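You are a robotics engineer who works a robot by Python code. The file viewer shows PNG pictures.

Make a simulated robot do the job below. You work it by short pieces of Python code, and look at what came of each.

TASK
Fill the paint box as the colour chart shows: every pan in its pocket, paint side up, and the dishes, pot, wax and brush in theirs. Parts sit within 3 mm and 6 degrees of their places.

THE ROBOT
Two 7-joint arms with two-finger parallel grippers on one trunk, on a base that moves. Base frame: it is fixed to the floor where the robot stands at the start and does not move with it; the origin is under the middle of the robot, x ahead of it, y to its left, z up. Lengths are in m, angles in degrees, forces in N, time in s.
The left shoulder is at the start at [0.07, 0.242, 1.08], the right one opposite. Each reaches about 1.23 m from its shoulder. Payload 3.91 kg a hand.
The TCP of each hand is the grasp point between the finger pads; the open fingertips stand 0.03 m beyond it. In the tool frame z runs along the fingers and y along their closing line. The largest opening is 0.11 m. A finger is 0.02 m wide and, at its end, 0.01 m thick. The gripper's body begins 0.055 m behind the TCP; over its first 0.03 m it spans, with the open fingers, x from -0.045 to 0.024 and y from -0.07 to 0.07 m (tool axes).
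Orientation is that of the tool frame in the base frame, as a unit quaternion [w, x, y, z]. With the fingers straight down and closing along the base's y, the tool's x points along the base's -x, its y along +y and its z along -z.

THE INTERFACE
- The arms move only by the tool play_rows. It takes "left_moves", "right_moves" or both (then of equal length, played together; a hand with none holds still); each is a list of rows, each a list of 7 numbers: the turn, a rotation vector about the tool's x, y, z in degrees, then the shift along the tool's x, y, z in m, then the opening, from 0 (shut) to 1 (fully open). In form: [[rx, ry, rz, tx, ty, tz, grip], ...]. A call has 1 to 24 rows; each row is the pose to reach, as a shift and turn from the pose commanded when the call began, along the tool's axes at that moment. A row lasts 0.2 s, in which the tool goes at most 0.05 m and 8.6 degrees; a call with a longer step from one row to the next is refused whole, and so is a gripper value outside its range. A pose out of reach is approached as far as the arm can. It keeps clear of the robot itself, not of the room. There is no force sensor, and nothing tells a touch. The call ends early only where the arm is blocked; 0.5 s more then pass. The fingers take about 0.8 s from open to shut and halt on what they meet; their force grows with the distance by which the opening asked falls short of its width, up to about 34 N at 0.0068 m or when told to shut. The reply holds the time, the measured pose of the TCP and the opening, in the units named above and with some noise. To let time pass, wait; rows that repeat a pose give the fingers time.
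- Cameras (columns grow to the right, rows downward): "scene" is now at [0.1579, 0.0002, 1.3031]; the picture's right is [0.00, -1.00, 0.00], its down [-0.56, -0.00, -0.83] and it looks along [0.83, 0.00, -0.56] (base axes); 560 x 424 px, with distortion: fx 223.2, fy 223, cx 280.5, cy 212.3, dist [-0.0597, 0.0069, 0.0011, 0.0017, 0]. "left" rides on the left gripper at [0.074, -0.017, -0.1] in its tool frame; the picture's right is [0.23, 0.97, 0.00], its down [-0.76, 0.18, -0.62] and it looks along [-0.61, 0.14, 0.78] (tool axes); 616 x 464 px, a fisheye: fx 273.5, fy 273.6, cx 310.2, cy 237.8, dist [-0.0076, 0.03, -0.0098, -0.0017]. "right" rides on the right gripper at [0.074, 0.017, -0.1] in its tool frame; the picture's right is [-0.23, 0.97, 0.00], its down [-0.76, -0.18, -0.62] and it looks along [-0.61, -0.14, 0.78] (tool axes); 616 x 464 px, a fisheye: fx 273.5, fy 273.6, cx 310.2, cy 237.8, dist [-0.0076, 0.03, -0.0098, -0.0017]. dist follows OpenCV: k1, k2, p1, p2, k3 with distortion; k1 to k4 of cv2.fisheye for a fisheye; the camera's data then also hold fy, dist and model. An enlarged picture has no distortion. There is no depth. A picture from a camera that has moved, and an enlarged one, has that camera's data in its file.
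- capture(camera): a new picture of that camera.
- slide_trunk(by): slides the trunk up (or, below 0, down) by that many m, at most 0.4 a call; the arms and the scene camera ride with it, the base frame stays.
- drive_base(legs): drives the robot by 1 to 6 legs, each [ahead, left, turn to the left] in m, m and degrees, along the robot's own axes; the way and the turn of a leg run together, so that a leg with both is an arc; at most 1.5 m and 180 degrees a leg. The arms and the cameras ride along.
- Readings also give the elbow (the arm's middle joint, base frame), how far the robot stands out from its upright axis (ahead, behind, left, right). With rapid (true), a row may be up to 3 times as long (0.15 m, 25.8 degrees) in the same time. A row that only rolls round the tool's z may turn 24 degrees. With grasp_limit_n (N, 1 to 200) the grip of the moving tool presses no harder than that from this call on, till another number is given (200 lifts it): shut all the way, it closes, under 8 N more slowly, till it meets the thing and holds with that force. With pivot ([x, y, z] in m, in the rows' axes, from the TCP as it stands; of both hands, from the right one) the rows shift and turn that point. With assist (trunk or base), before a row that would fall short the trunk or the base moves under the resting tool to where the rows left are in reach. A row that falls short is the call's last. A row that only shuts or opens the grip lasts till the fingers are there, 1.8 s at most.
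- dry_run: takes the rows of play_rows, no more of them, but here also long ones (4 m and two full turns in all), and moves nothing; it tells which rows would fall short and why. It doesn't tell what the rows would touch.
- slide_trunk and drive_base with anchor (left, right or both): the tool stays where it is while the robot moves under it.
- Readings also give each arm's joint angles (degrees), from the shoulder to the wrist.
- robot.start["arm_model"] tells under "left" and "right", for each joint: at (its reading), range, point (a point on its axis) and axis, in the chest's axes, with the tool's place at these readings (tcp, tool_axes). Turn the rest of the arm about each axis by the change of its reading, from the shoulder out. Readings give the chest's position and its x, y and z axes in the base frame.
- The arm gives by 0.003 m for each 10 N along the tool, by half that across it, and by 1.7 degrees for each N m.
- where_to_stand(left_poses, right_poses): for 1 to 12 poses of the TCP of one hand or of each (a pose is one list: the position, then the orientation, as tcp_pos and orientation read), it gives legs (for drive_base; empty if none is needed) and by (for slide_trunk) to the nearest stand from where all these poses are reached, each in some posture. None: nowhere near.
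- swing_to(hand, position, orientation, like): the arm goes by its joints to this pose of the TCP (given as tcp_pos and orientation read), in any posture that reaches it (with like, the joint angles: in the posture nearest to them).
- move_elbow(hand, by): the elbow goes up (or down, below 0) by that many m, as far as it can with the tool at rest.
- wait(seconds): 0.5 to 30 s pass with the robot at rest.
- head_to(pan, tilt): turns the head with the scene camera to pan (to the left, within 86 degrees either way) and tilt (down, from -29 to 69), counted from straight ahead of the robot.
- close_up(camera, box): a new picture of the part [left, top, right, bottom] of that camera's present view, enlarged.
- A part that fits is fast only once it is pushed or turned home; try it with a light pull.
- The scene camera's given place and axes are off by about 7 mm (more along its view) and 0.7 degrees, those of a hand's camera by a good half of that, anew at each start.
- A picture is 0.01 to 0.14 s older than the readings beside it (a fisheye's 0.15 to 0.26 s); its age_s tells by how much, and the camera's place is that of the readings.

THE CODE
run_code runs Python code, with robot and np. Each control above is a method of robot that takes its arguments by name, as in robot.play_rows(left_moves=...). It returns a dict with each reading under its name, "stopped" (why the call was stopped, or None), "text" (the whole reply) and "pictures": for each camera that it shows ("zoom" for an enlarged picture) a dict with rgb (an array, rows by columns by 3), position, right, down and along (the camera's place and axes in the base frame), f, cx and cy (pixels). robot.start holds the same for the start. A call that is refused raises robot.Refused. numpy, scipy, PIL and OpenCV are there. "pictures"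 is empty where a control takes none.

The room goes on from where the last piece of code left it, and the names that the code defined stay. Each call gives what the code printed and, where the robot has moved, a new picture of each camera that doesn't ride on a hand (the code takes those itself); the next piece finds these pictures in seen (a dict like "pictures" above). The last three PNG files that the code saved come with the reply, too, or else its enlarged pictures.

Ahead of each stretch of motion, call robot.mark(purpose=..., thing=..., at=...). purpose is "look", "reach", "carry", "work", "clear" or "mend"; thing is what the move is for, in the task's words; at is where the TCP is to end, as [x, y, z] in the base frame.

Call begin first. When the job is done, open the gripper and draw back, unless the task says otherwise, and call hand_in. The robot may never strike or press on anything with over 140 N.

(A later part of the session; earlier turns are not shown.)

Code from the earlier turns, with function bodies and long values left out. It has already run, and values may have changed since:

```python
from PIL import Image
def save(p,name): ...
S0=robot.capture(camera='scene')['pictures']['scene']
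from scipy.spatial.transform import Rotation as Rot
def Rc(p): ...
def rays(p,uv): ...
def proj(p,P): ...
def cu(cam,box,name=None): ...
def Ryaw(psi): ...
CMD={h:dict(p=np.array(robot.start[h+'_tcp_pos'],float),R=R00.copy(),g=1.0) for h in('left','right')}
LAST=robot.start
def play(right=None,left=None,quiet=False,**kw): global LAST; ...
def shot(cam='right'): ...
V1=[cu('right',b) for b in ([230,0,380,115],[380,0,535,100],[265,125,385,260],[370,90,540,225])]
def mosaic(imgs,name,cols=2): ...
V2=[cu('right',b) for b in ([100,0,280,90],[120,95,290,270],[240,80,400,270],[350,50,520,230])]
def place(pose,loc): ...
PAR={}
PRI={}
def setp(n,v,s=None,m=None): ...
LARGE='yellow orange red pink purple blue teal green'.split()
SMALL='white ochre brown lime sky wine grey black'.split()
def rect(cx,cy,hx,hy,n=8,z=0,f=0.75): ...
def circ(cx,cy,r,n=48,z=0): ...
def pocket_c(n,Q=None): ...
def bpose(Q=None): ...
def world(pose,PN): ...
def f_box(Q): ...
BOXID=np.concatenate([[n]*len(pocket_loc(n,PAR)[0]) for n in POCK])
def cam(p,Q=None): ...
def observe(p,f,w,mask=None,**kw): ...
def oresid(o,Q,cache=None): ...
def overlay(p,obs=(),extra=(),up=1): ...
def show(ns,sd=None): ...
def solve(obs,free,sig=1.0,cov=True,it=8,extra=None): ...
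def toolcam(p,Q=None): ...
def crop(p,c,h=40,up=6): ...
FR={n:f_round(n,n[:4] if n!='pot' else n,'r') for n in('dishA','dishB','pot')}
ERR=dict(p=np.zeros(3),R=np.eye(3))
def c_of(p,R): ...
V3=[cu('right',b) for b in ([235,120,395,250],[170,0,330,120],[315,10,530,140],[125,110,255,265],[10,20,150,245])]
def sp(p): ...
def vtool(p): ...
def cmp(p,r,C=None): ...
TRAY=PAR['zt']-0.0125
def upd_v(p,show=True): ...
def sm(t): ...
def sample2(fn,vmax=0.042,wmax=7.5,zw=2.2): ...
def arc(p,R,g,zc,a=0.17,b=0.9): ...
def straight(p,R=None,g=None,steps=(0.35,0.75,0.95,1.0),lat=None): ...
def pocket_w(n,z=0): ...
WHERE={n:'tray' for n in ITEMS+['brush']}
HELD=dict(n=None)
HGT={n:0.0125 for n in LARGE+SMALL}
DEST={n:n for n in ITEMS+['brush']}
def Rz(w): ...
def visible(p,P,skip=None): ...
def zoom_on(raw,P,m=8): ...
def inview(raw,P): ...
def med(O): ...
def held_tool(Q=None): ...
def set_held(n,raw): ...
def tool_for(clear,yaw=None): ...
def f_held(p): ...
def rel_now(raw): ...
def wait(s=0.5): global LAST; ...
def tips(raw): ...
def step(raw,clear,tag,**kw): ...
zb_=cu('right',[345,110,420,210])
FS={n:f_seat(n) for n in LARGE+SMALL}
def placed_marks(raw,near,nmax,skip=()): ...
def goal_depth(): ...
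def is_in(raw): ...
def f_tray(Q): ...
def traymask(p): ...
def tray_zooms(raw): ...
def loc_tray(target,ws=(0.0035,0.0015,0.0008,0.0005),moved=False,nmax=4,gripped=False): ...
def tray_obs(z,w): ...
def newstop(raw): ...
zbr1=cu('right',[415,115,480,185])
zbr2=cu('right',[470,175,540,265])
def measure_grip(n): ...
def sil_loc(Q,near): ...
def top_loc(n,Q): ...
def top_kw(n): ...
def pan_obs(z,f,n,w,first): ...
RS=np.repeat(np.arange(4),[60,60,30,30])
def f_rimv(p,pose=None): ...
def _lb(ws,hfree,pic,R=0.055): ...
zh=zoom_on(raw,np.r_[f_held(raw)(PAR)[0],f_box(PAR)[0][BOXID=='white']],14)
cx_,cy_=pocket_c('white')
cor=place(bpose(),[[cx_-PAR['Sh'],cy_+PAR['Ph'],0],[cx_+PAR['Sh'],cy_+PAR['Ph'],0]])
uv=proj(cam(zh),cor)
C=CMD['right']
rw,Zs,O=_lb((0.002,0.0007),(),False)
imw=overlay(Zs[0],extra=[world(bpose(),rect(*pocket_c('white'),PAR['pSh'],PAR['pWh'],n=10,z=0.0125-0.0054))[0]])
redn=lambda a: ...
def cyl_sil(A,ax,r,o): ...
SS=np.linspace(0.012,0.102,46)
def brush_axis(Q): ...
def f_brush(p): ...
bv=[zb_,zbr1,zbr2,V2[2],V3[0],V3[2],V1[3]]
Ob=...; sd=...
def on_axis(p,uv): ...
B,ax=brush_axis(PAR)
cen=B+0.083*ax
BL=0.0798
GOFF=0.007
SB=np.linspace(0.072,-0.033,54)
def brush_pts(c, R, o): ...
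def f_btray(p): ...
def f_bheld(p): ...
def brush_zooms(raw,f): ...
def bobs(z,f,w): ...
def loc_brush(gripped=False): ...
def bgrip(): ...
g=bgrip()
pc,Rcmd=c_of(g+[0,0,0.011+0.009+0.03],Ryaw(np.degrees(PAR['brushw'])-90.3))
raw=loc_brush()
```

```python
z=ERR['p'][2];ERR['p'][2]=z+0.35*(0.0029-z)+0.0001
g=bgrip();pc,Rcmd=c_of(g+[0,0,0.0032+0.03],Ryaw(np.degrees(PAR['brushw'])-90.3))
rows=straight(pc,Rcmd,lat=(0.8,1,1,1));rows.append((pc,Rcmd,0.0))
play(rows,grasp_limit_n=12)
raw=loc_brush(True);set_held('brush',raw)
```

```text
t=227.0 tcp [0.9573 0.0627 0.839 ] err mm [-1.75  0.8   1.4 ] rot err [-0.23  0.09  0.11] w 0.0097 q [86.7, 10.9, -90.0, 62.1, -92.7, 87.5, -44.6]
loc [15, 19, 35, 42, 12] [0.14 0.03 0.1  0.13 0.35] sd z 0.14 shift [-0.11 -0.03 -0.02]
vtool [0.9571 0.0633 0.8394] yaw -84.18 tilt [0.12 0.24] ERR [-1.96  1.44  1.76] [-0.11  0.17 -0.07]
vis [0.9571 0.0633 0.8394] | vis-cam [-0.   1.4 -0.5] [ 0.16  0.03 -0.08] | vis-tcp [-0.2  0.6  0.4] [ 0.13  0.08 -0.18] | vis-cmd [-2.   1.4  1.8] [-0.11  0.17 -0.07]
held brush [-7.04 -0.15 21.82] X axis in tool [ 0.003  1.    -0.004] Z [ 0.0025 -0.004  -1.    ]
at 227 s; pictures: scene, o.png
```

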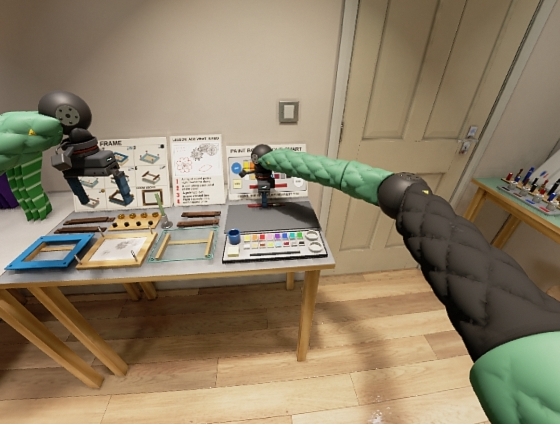

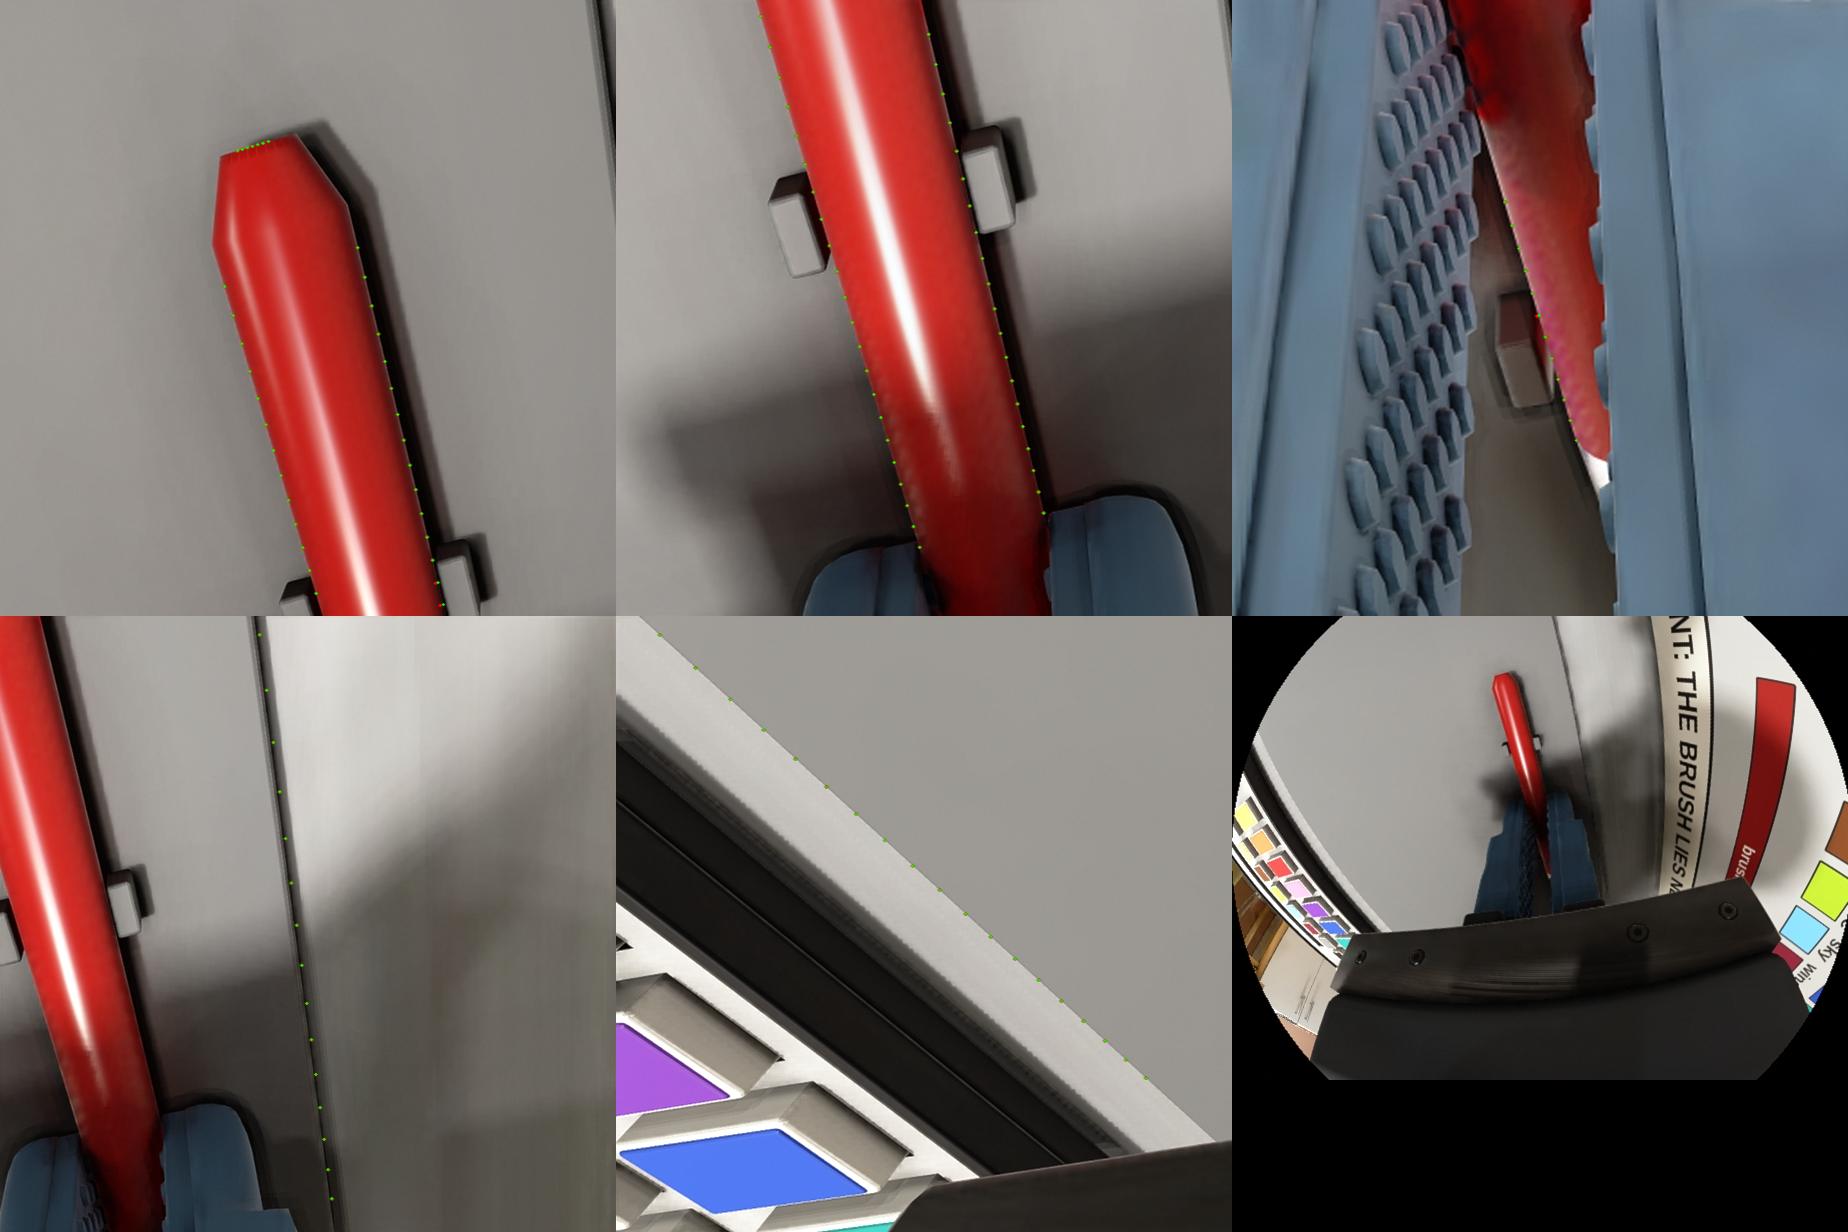

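```python
def loc_bbox(ws=(0.003,0.0012,0.0006),hfree=('hx','hw','hb','hy'),held=True):
    raw=shot();s=newstop(raw);dp=0.5*(CMD['right']['p']+ERR['p']-vtool(raw)[0])
    for i in range(3): PAR[s+str(3+i)]=dp[i]
    Pb=f_box(PAR)[0];fm=BOXID=='brush';c0=pocket_w('brush')+Rz(PAR['bw'])@[0,0.03,0]
    Zb=brush_zooms(raw,f_bheld)[:2];pm=placed_marks(raw,c0,5);Zp={m:zoom_on(raw,FS[m](PAR)[0],14) for m in pm}
    fr=f_rimv(raw);Pr=fr(PAR)[0];kr=inview(raw,Pr)&visible(raw,Pr);Zr=[];c=cam(raw)
    d=np.linalg.norm(Pr-c['position'],axis=1);ang=((Pr-c['position'])@c['along'])/d
    for sd_ in range(4):
        kk=kr&(RS==sd_)&(d<0.24)
        if kk.sum()>5:
            j=np.argmax(np.where(kk,ang-2*d,-9));Zr.append(zoom_on(raw,Pr[kk&(np.linalg.norm(Pr-Pr[j],axis=1)<0.06)],10))
    for i,w in enumerate(ws):
        O=[pan_obs(Zp[m],FS[m],m,w,i==0) for m in pm]+[observe(z,fr,w,mask=visible(z,Pr),sign=-1) for z in Zr]
        if i: O+=[observe(z,f_box,w,mask=fm&visible(z,Pb)) for z in Zb]
        sd=solve(O,sp(raw)+([m+'_'+k for m in pm for k in 'XYW'] if i else []),sig=0.5,it=5)
    Oh=[]
    if held:
        PRI['hb']=(0,0.01)
        for w in(0.001,0.0005):
            Oh=[bobs(z,f_bheld,w) for z in Zb];solve(Oh,list(hfree),sig=0.8,it=5)
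    d,yw,tl=rel_now(raw);O=O+Oh
    print('locbox',pm,[len(o['idx']) for o in O],med(O),'sd',np.round([sd[k]*1000 for k in sp(raw)[3:]],2),'held',(held_tool()[0]*1000).round(2),'hw %.2f hb %.2f'%(np.degrees(PAR['hw']),np.degrees(PAR['hb'])))
    print('  REL bottom-pocket mm',(d*1000).round(2),'yaw %.2f'%yw,'tilt',tl.round(2),'tips %.2f'%(tips(raw)*1000));upd_v(raw)
    mosaic([overlay(z,O) for z in Zb+Zr][:5]+[raw],'o.png',3);return raw,Zb
ERR['p']=np.array([-0.0016,0.0005,0.0023]);ERR['R']=Rot.from_rotvec([0,0,-0.3],degrees=True).as_matrix()
HELD['yaw']=-84;p,R=tool_for(0.005,-84)
robot.mark(purpose='carry',thing='brush',at=[float(v) for v in tool_for(-0.002,-84)[0]])
pc,Rcmd=c_of(p,R);rows=arc(pc,Rcmd,0.0,CMD['right']['p'][2]+0.04,b=0.78);print(len(rows))
play(rows);wait()
raw,Zb=loc_bbox()
```

```text
12
t=229.7 tcp [0.6651 0.017  0.8511] err mm [-2.04 -0.74  1.6 ] rot err [-0.21 -0.    0.17] w 0.0097 q [86.2, 29.5, -90.5, 112.3, -94.3, 88.9, -12.6]
locbox ['brown', 'ochre', 'sky', 'red', 'purple'] [56, 56, 56, 56, 56, 21, 13, 20, 5, 36, 41] [0.12 0.34 0.18 0.06 0.18 0.66 1.29 0.29 0.76 0.16 0.23] sd [0.09 0.07 0.06] held [-6.97 -0.13 21.82] hw -0.18 hb -0.73
  REL bottom-pocket mm [ 0.1  -1.56  5.23] yaw 0.57 tilt [-0.2   0.62] tips 8.08
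vtool [0.6656 0.0167 0.852 ] yaw -84.65 tilt [0.25 0.05] ERR [-1.55 -1.06  2.55] [ 0.13 -0.19  0.08]
at 230 s; pictures: scene, o.png
```

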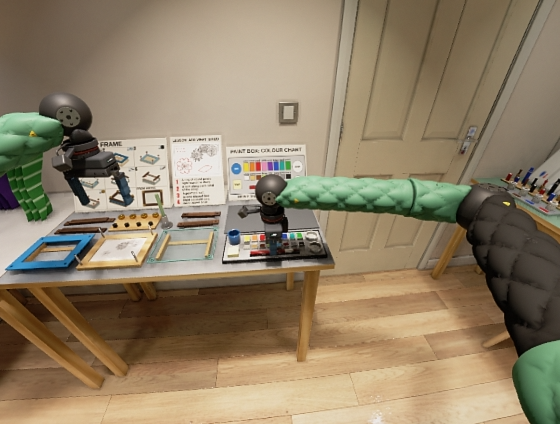

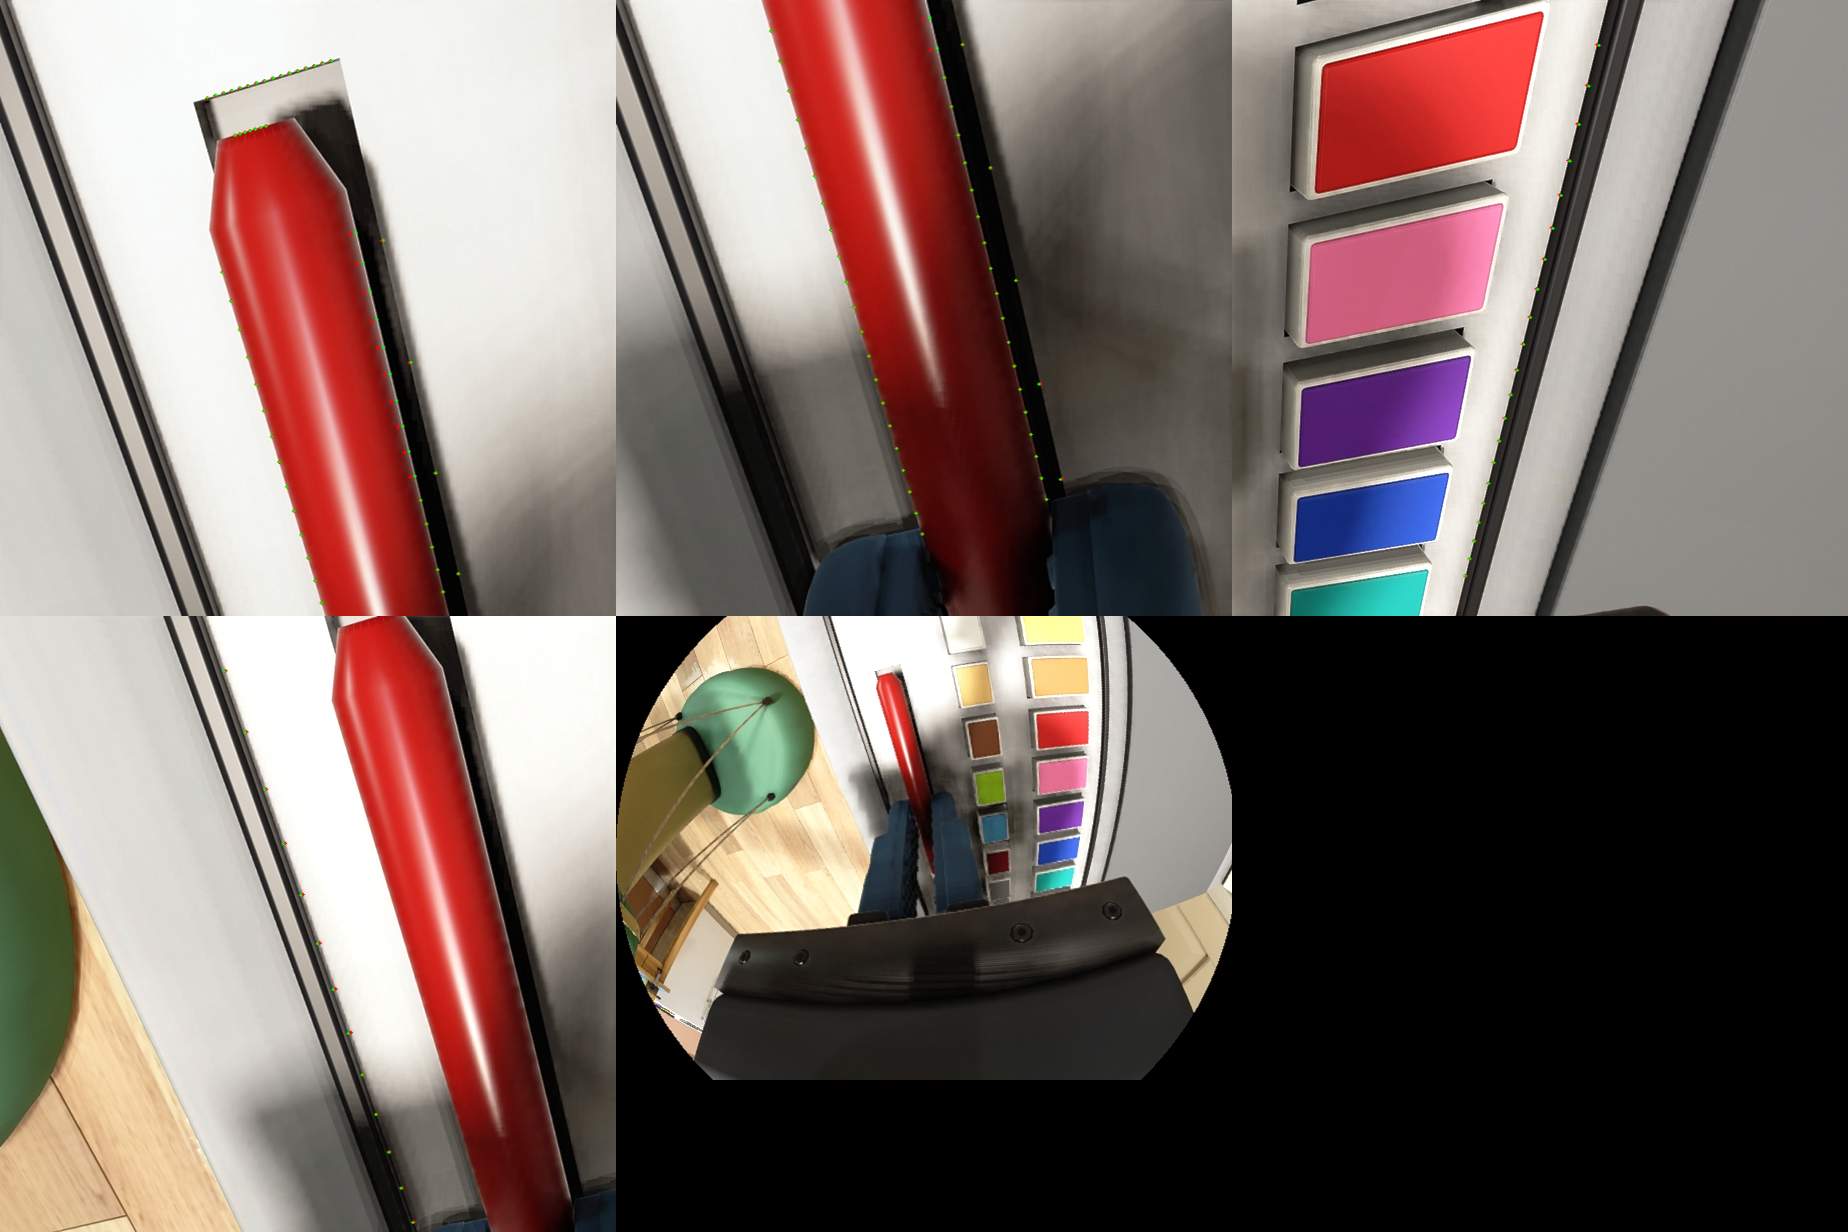

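```python
d,yw,tl=rel_now(raw);C=CMD['right']
mv=Rz(PAR['bw'])@np.array([0.0003-d[0],-0.88*d[1],0.0011-tips(raw)]);print(mv)
play(straight(C['p']+mv,Rz(np.radians(-0.33))@C['R'],steps=(0.25,0.7,1.0),lat=(1,1,1)),quiet=True);wait()
PAR['hb']=0
raw,Zb=loc_bbox(hfree=('hx','hw','hy'))
```

```text
[ 0.0001  0.0014 -0.007 ]
locbox ['brown', 'ochre', 'red', 'orange', 'blue'] [56, 56, 56, 56, 56, 21, 12, 0, 0, 36, 41] [0.18 0.06 0.13 0.08 0.25 0.6  3.01 0.37 0.19] sd [0.1  0.14 0.05] held [-7.01 -0.14 21.82] hw -0.07 hb 0.00
  REL bottom-pocket mm [ 0.3   1.14 -1.04] yaw -0.07 tilt [-0.13  0.04] tips 1.79
vtool [0.6657 0.0194 0.8458] yaw -85.17 tilt [0.09 0.1 ] ERR [-1.55  0.26  3.23] [-0.03 -0.13 -0.11]
at 232 s; pictures: scene, o.png
```

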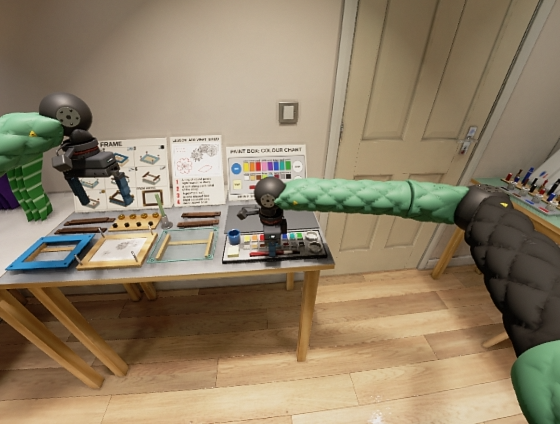

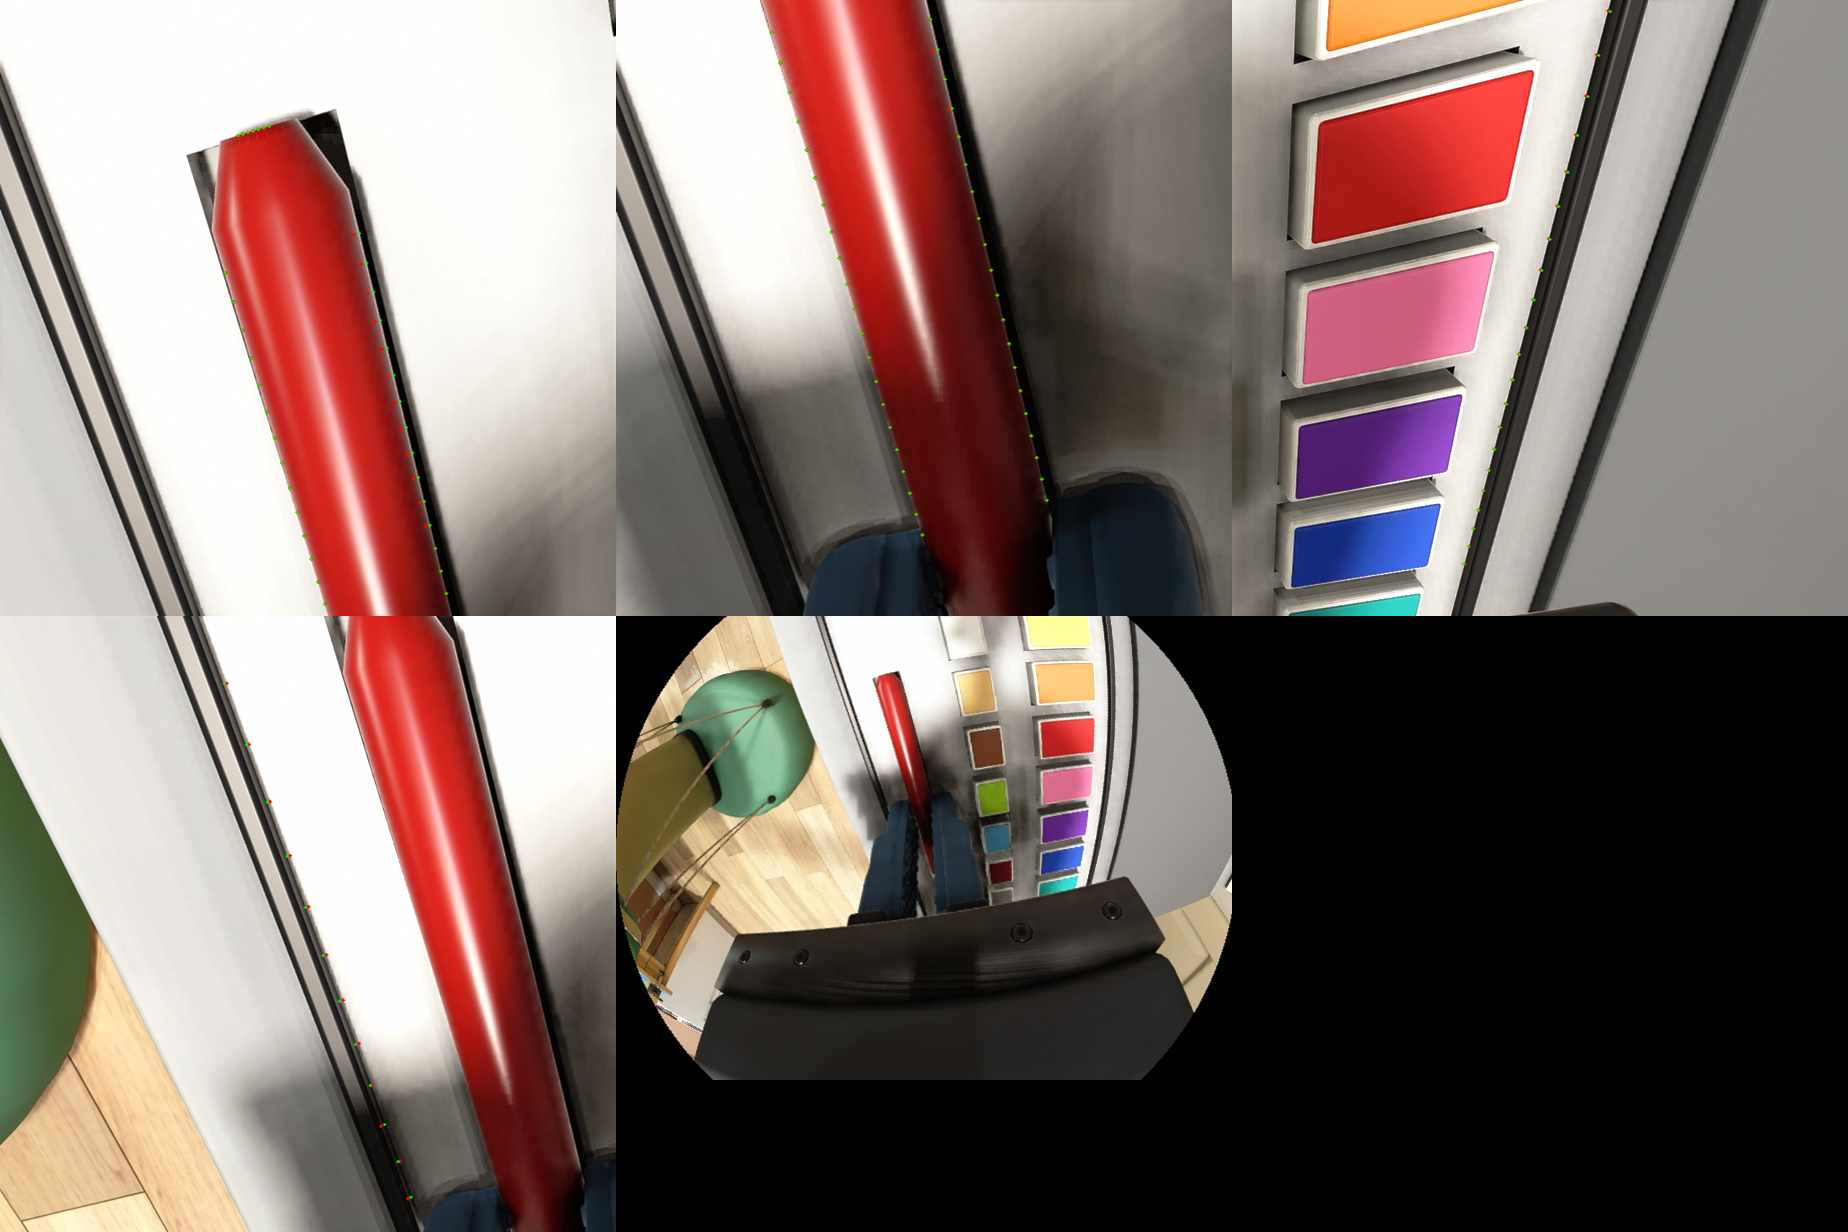

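```python
C=CMD['right'];mv=Rz(PAR['bw'])@np.array([0.0001,-0.0006,-0.0007])
play(straight(C['p']+mv,steps=(0.6,1.0),lat=(1,1)),quiet=True);wait()
raw,Zb=loc_bbox(hfree=('hx','hw','hy'))
```

```text
locbox ['brown', 'ochre', 'sky', 'red', 'purple'] [56, 56, 56, 56, 56, 20, 11, 1, 0, 36, 41] [0.16 0.21 0.19 0.07 0.1  0.71 1.23 2.47 0.35 0.24] sd [0.09 0.13 0.06] held [-7.01 -0.15 21.82] hw -0.08 hb 0.00
  REL bottom-pocket mm [ 0.1   0.35 -1.95] yaw 0.07 tilt [-0.12 -0.11] tips 0.90
vtool [0.6655 0.0185 0.8449] yaw -85.04 tilt [0.24 0.13] ERR [-1.83 -0.04  3.05] [ 0.12 -0.11  0.03]
at 233 s; pictures: scene, o.png
```

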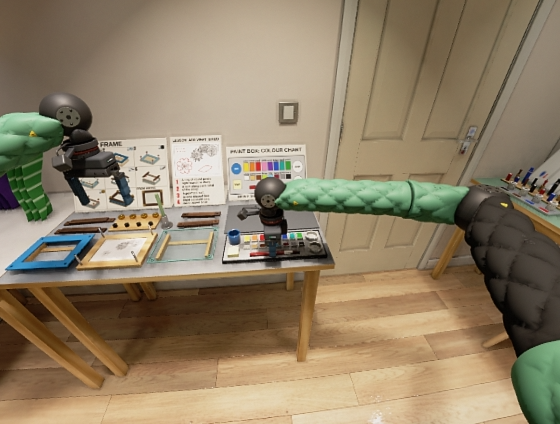

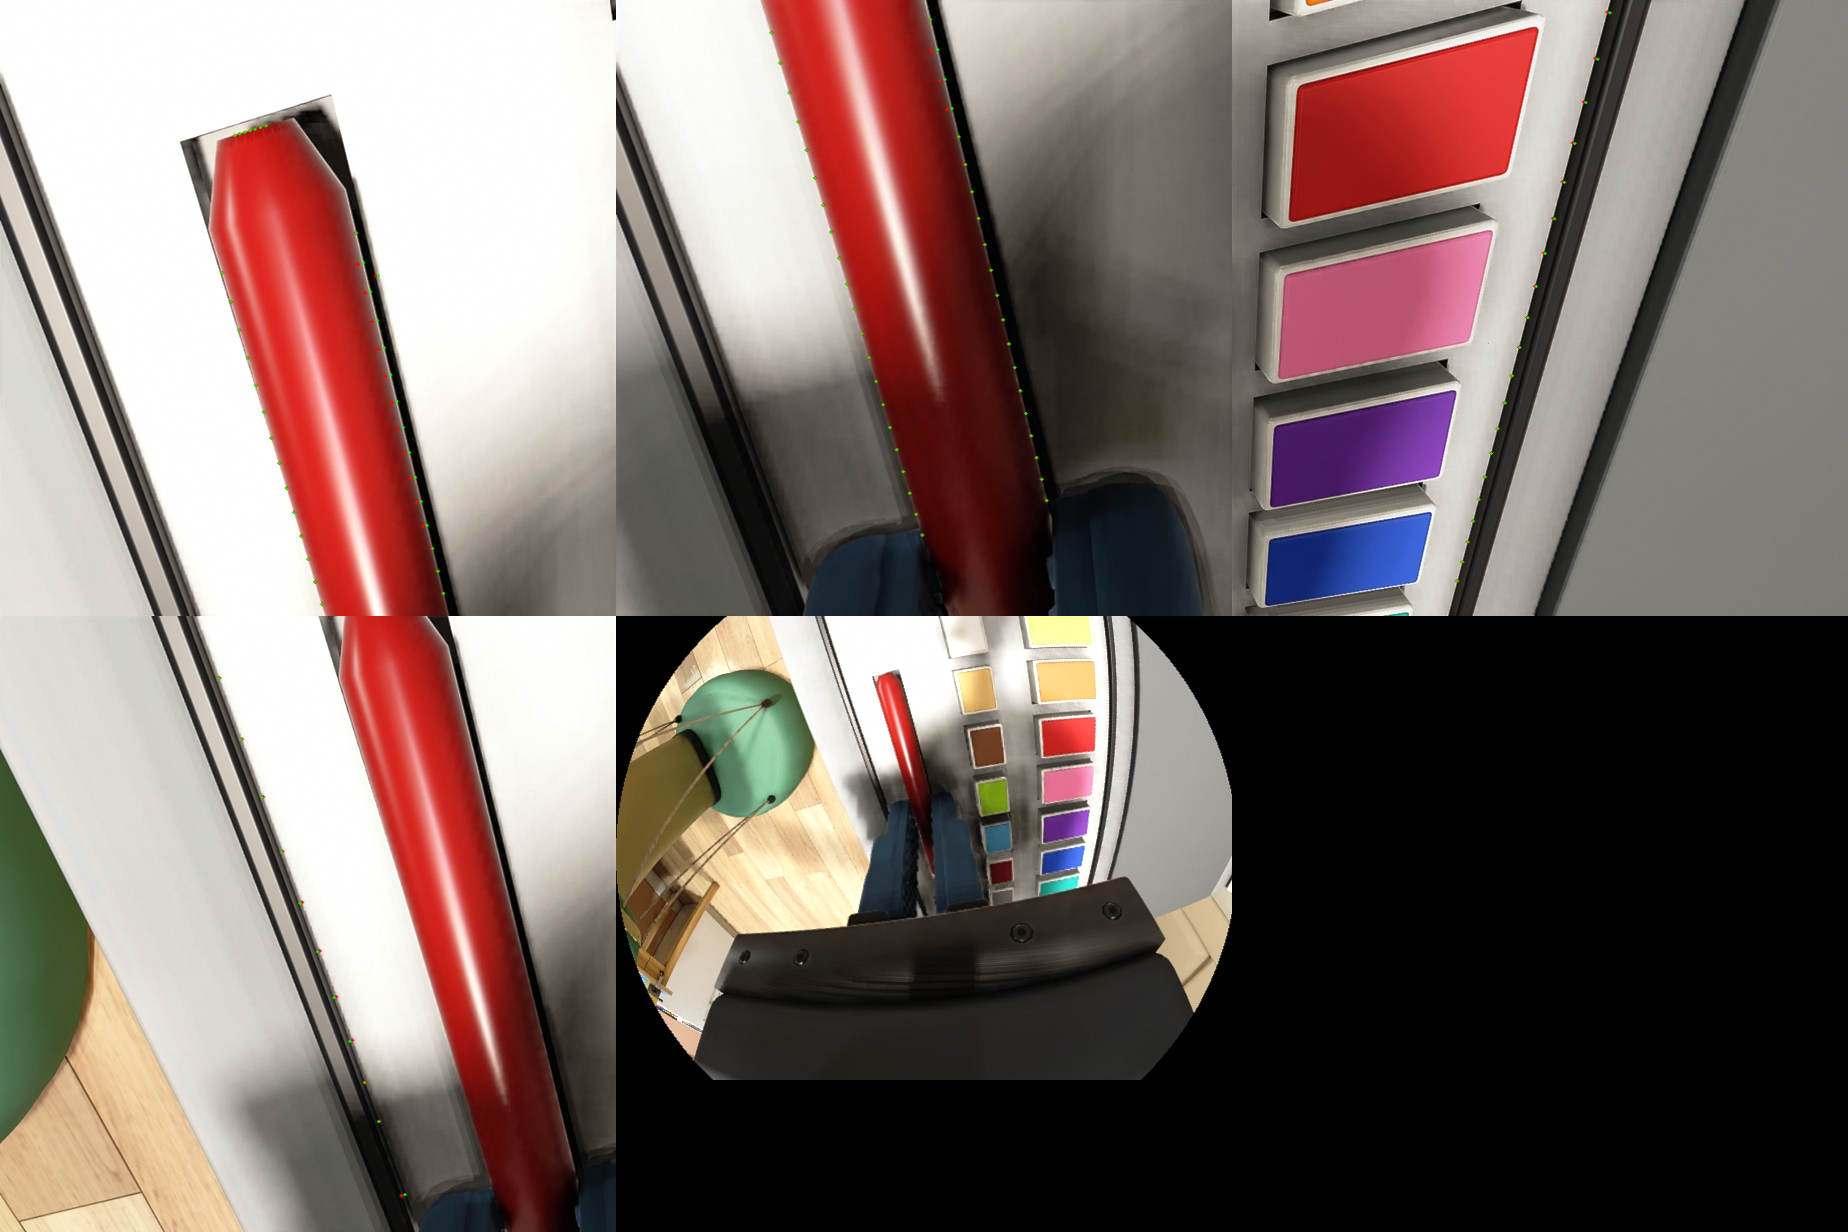

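```python
C=CMD['right'];robot.mark(purpose='clear',thing='brush',at=[0.69,0.07,0.985])
play([(C['p'],C['R'],0.0134/0.11)]);WHERE['brush']='box';HELD['n']=None
C=CMD['right'];p0=C['p'].copy();Ra=C['R'].copy();g0=C['g'];p1_=np.array([0.692,0.07,0.983])
def fn(s):
    h=sm((s-0.2)/0.8);q=p0+(p1_-p0)*h;q[2]=p0[2]+(p1_[2]-p0[2])*s
    return q,Ra,(g0 if s<0.4 else 1.0)
play(sample2(fn,zw=1.5));wait()
raw=shot();save(raw,'fin.png')
s1=cu('scene',[218,220,276,266]);s2=cu('scene',[272,220,332,266]);mosaic([s1,s2],'s.png')
```

```text
t=233.4 tcp [0.6645 0.0186 0.8446] err mm [-2.88  0.06  2.78] rot err [-0.14  0.09 -0.15] w 0.0139 q [85.7, 29.2, -90.8, 112.0, -94.7, 88.7, -12.1]
t=235.4 tcp [0.6898 0.07   0.9839] err mm [-2.2  0.   0.9] rot err [-0.3   0.08  0.01] w 0.11 q [93.7, 23.1, -84.6, 105.3, -85.0, 95.7, -12.4]
at 236 s; pictures: scene, fin.png, s.png
```

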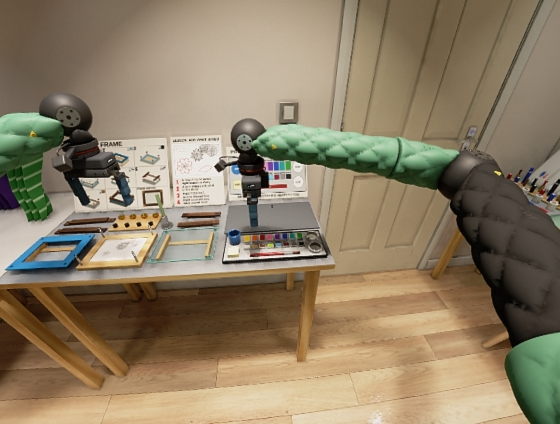

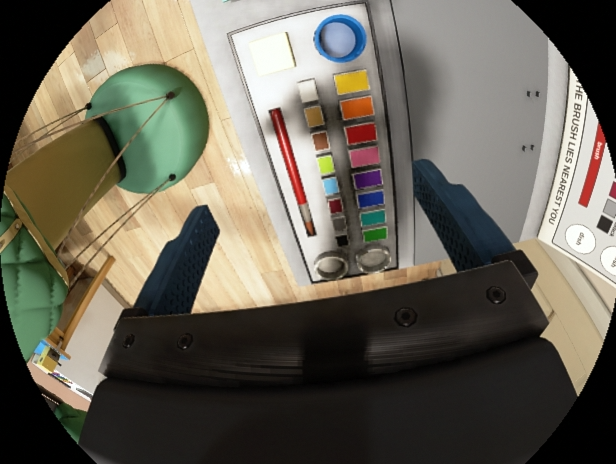

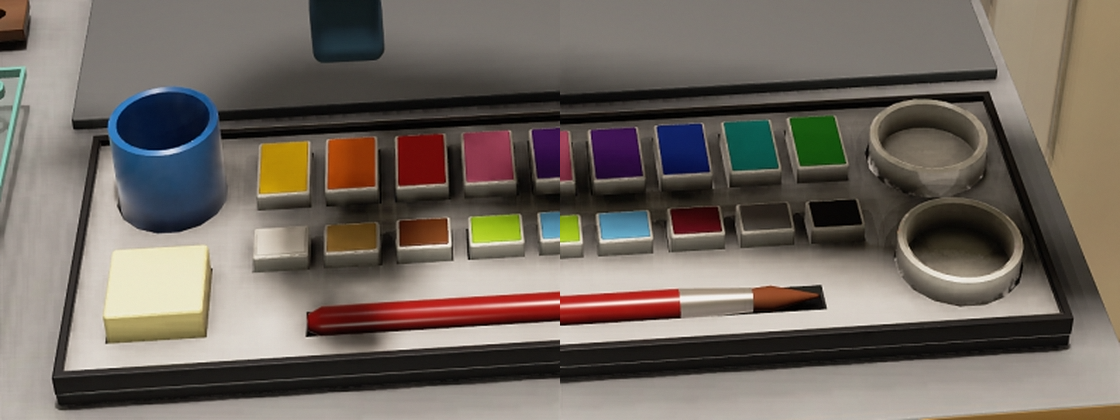

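```python
s=newstop(raw);dp=0.5*(CMD['right']['p']+[-0.002,0.0005,0.002]-vtool(raw)[0])
for i in range(3): PAR[s+str(3+i)]=dp[i]
ZF=[cu('right',b) for b in([222,0,385,95],[235,60,400,170],[265,140,410,235],[295,205,410,290])]
for z in ZF: z['w']=0.11
fr=f_rimv(raw);Pr=fr(PAR)[0];pm=[n for n in LARGE+SMALL if n!='white']
for n in pm:
    for k in 'XYZW': PAR[n+'_'+k]=0
for i,w in enumerate((0.003,0.0015,0.0007)):
    O=[observe(z,fr,w,mask=visible(z,Pr),sign=-1) for z in ZF]+[pan_obs(z,FS[m],m,w,i<2) for z in ZF[1:] for m in pm]
    solve(O,sp(raw),sig=0.6,it=5)
print('rim residuals',med(O[:4]))
for m in pm:
    o=[q for q in O[4:] if q['f'] is FS[m] and len(q['idx'])]
    r=np.concatenate([oresid(q,PAR)/q['ppm'] for q in o])*1000;print(m,len(r),'median %.2f, 90%% %.2f mm off the seated outline'%(np.median(np.abs(r)),np.percentile(np.abs(r),90)))
def outl(p):
    E=[circ(*pocket_w(DEST[n])[:2],PAR['potr' if n=='pot' else 'dishr'],64,PAR['bz']+HGT[n]-0.0054)[0] for n in FR]
    E.append(world(bpose(),rect(*pocket_c('wax'),.017,.017,n=10,z=0.018-0.0054,f=.95))[0])
    E.append(world(bpose(),rect(*pocket_c('white'),PAR['pSh'],PAR['pWh'],n=8,z=0.0125-0.0054))[0])
    E.append(brush_pts(pocket_w('brush',0.0055-0.0054),Rz(PAR['bw']),cam(p)['position'])[0]);return E
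mosaic([overlay(z,extra=outl(z)) for z in ZF],'o.png',2)
sA=cu('scene',[0,130,230,290]);save(sA,'s.png')
Image.fromarray(np.asarray(S0['rgb']).astype(np.uint8)[130:290,0:230]).resize((690,480),Image.BICUBIC).save('s0.png')
```

```text
rim residuals [0.16 0.12 0.13 0.4 ]
yellow 56 median 0.05, 90% 0.10 mm off the seated outline
orange 69 median 0.43, 90% 0.46 mm off the seated outline
red 112 median 0.07, 90% 0.11 mm off the seated outline
pink 112 median 0.26, 90% 0.46 mm off the seated outline
purple 112 median 0.20, 90% 0.31 mm off the seated outline
blue 125 median 0.09, 90% 0.17 mm off the seated outline
teal 112 median 0.10, 90% 0.21 mm off the seated outline
green 112 median 0.21, 90% 0.37 mm off the seated outline
ochre 87 median 0.16, 90% 0.19 mm off the seated outline
brown 112 median 0.17, 90% 0.32 mm off the seated outline
lime 112 median 0.23, 90% 0.37 mm off the seated outline
sky 124 median 0.06, 90% 0.11 mm off the seated outline
wine 112 median 0.33, 90% 0.37 mm off the seated outline
grey 112 median 0.06, 90% 0.11 mm off the seated outline
black 112 median 0.23, 90% 0.36 mm off the seated outline
at 236 s; pictures: o.png, s.png, s0.png
```

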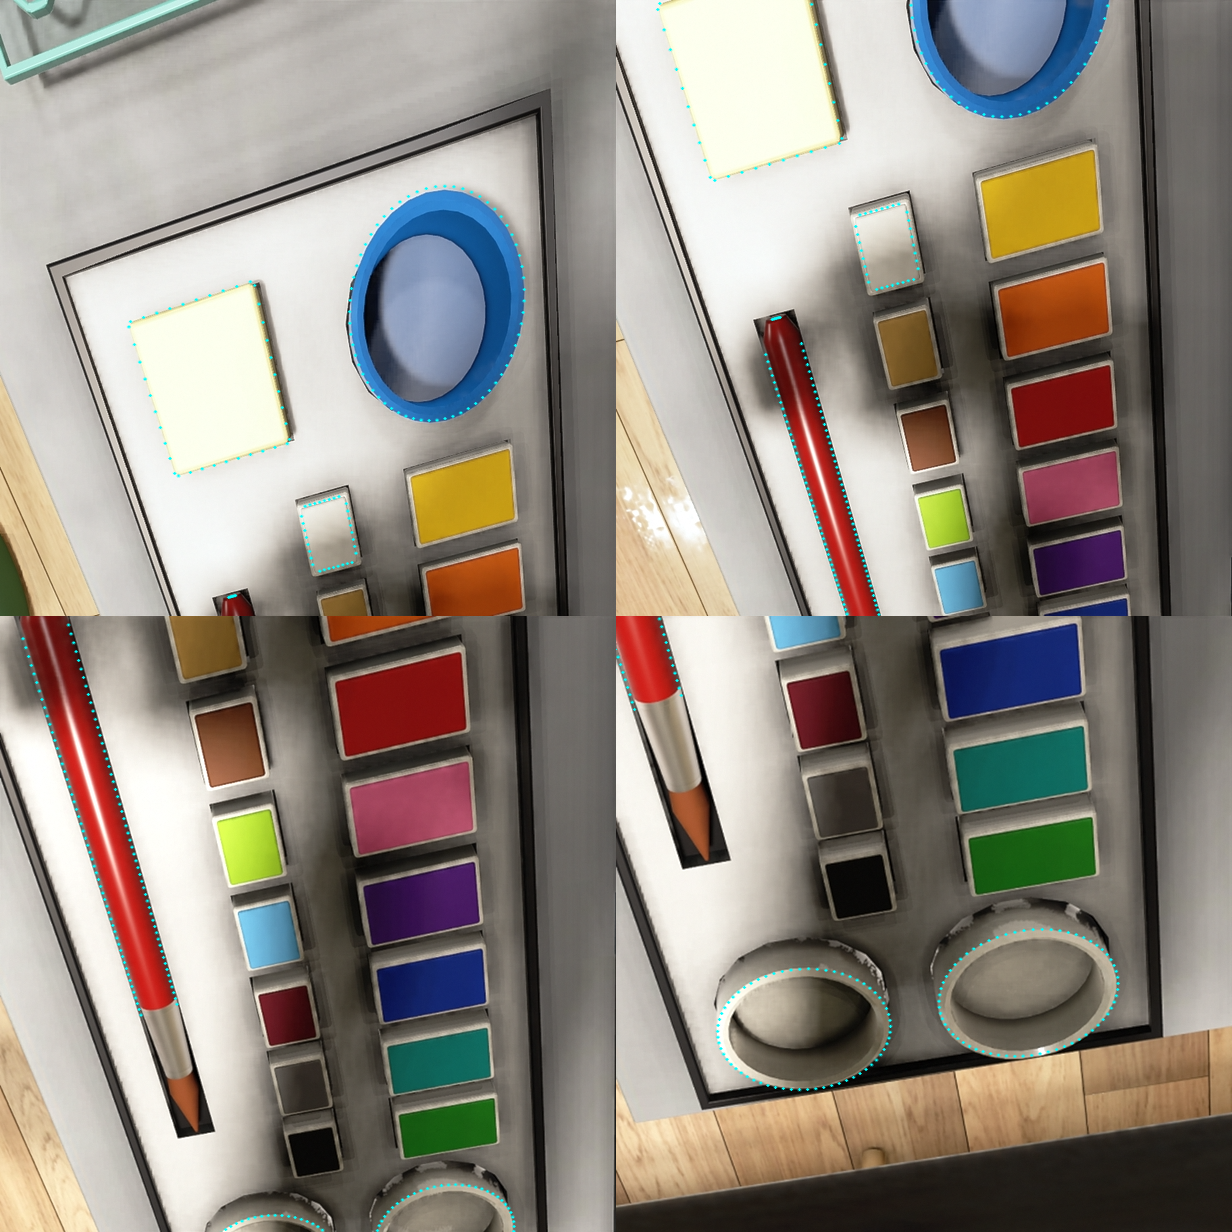

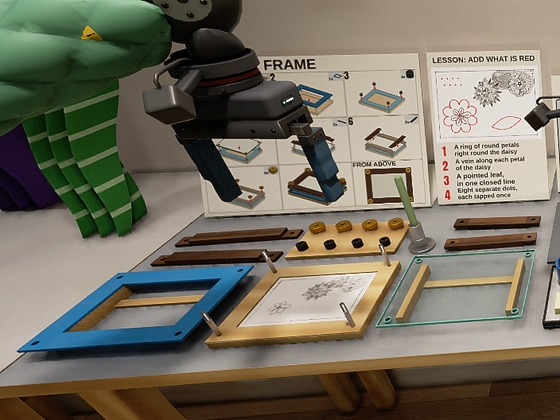

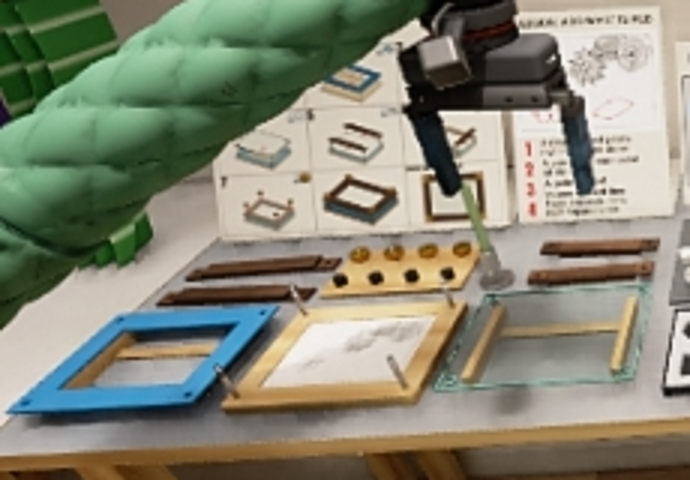

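Request:
hand_in()

```text
Handed in.
```

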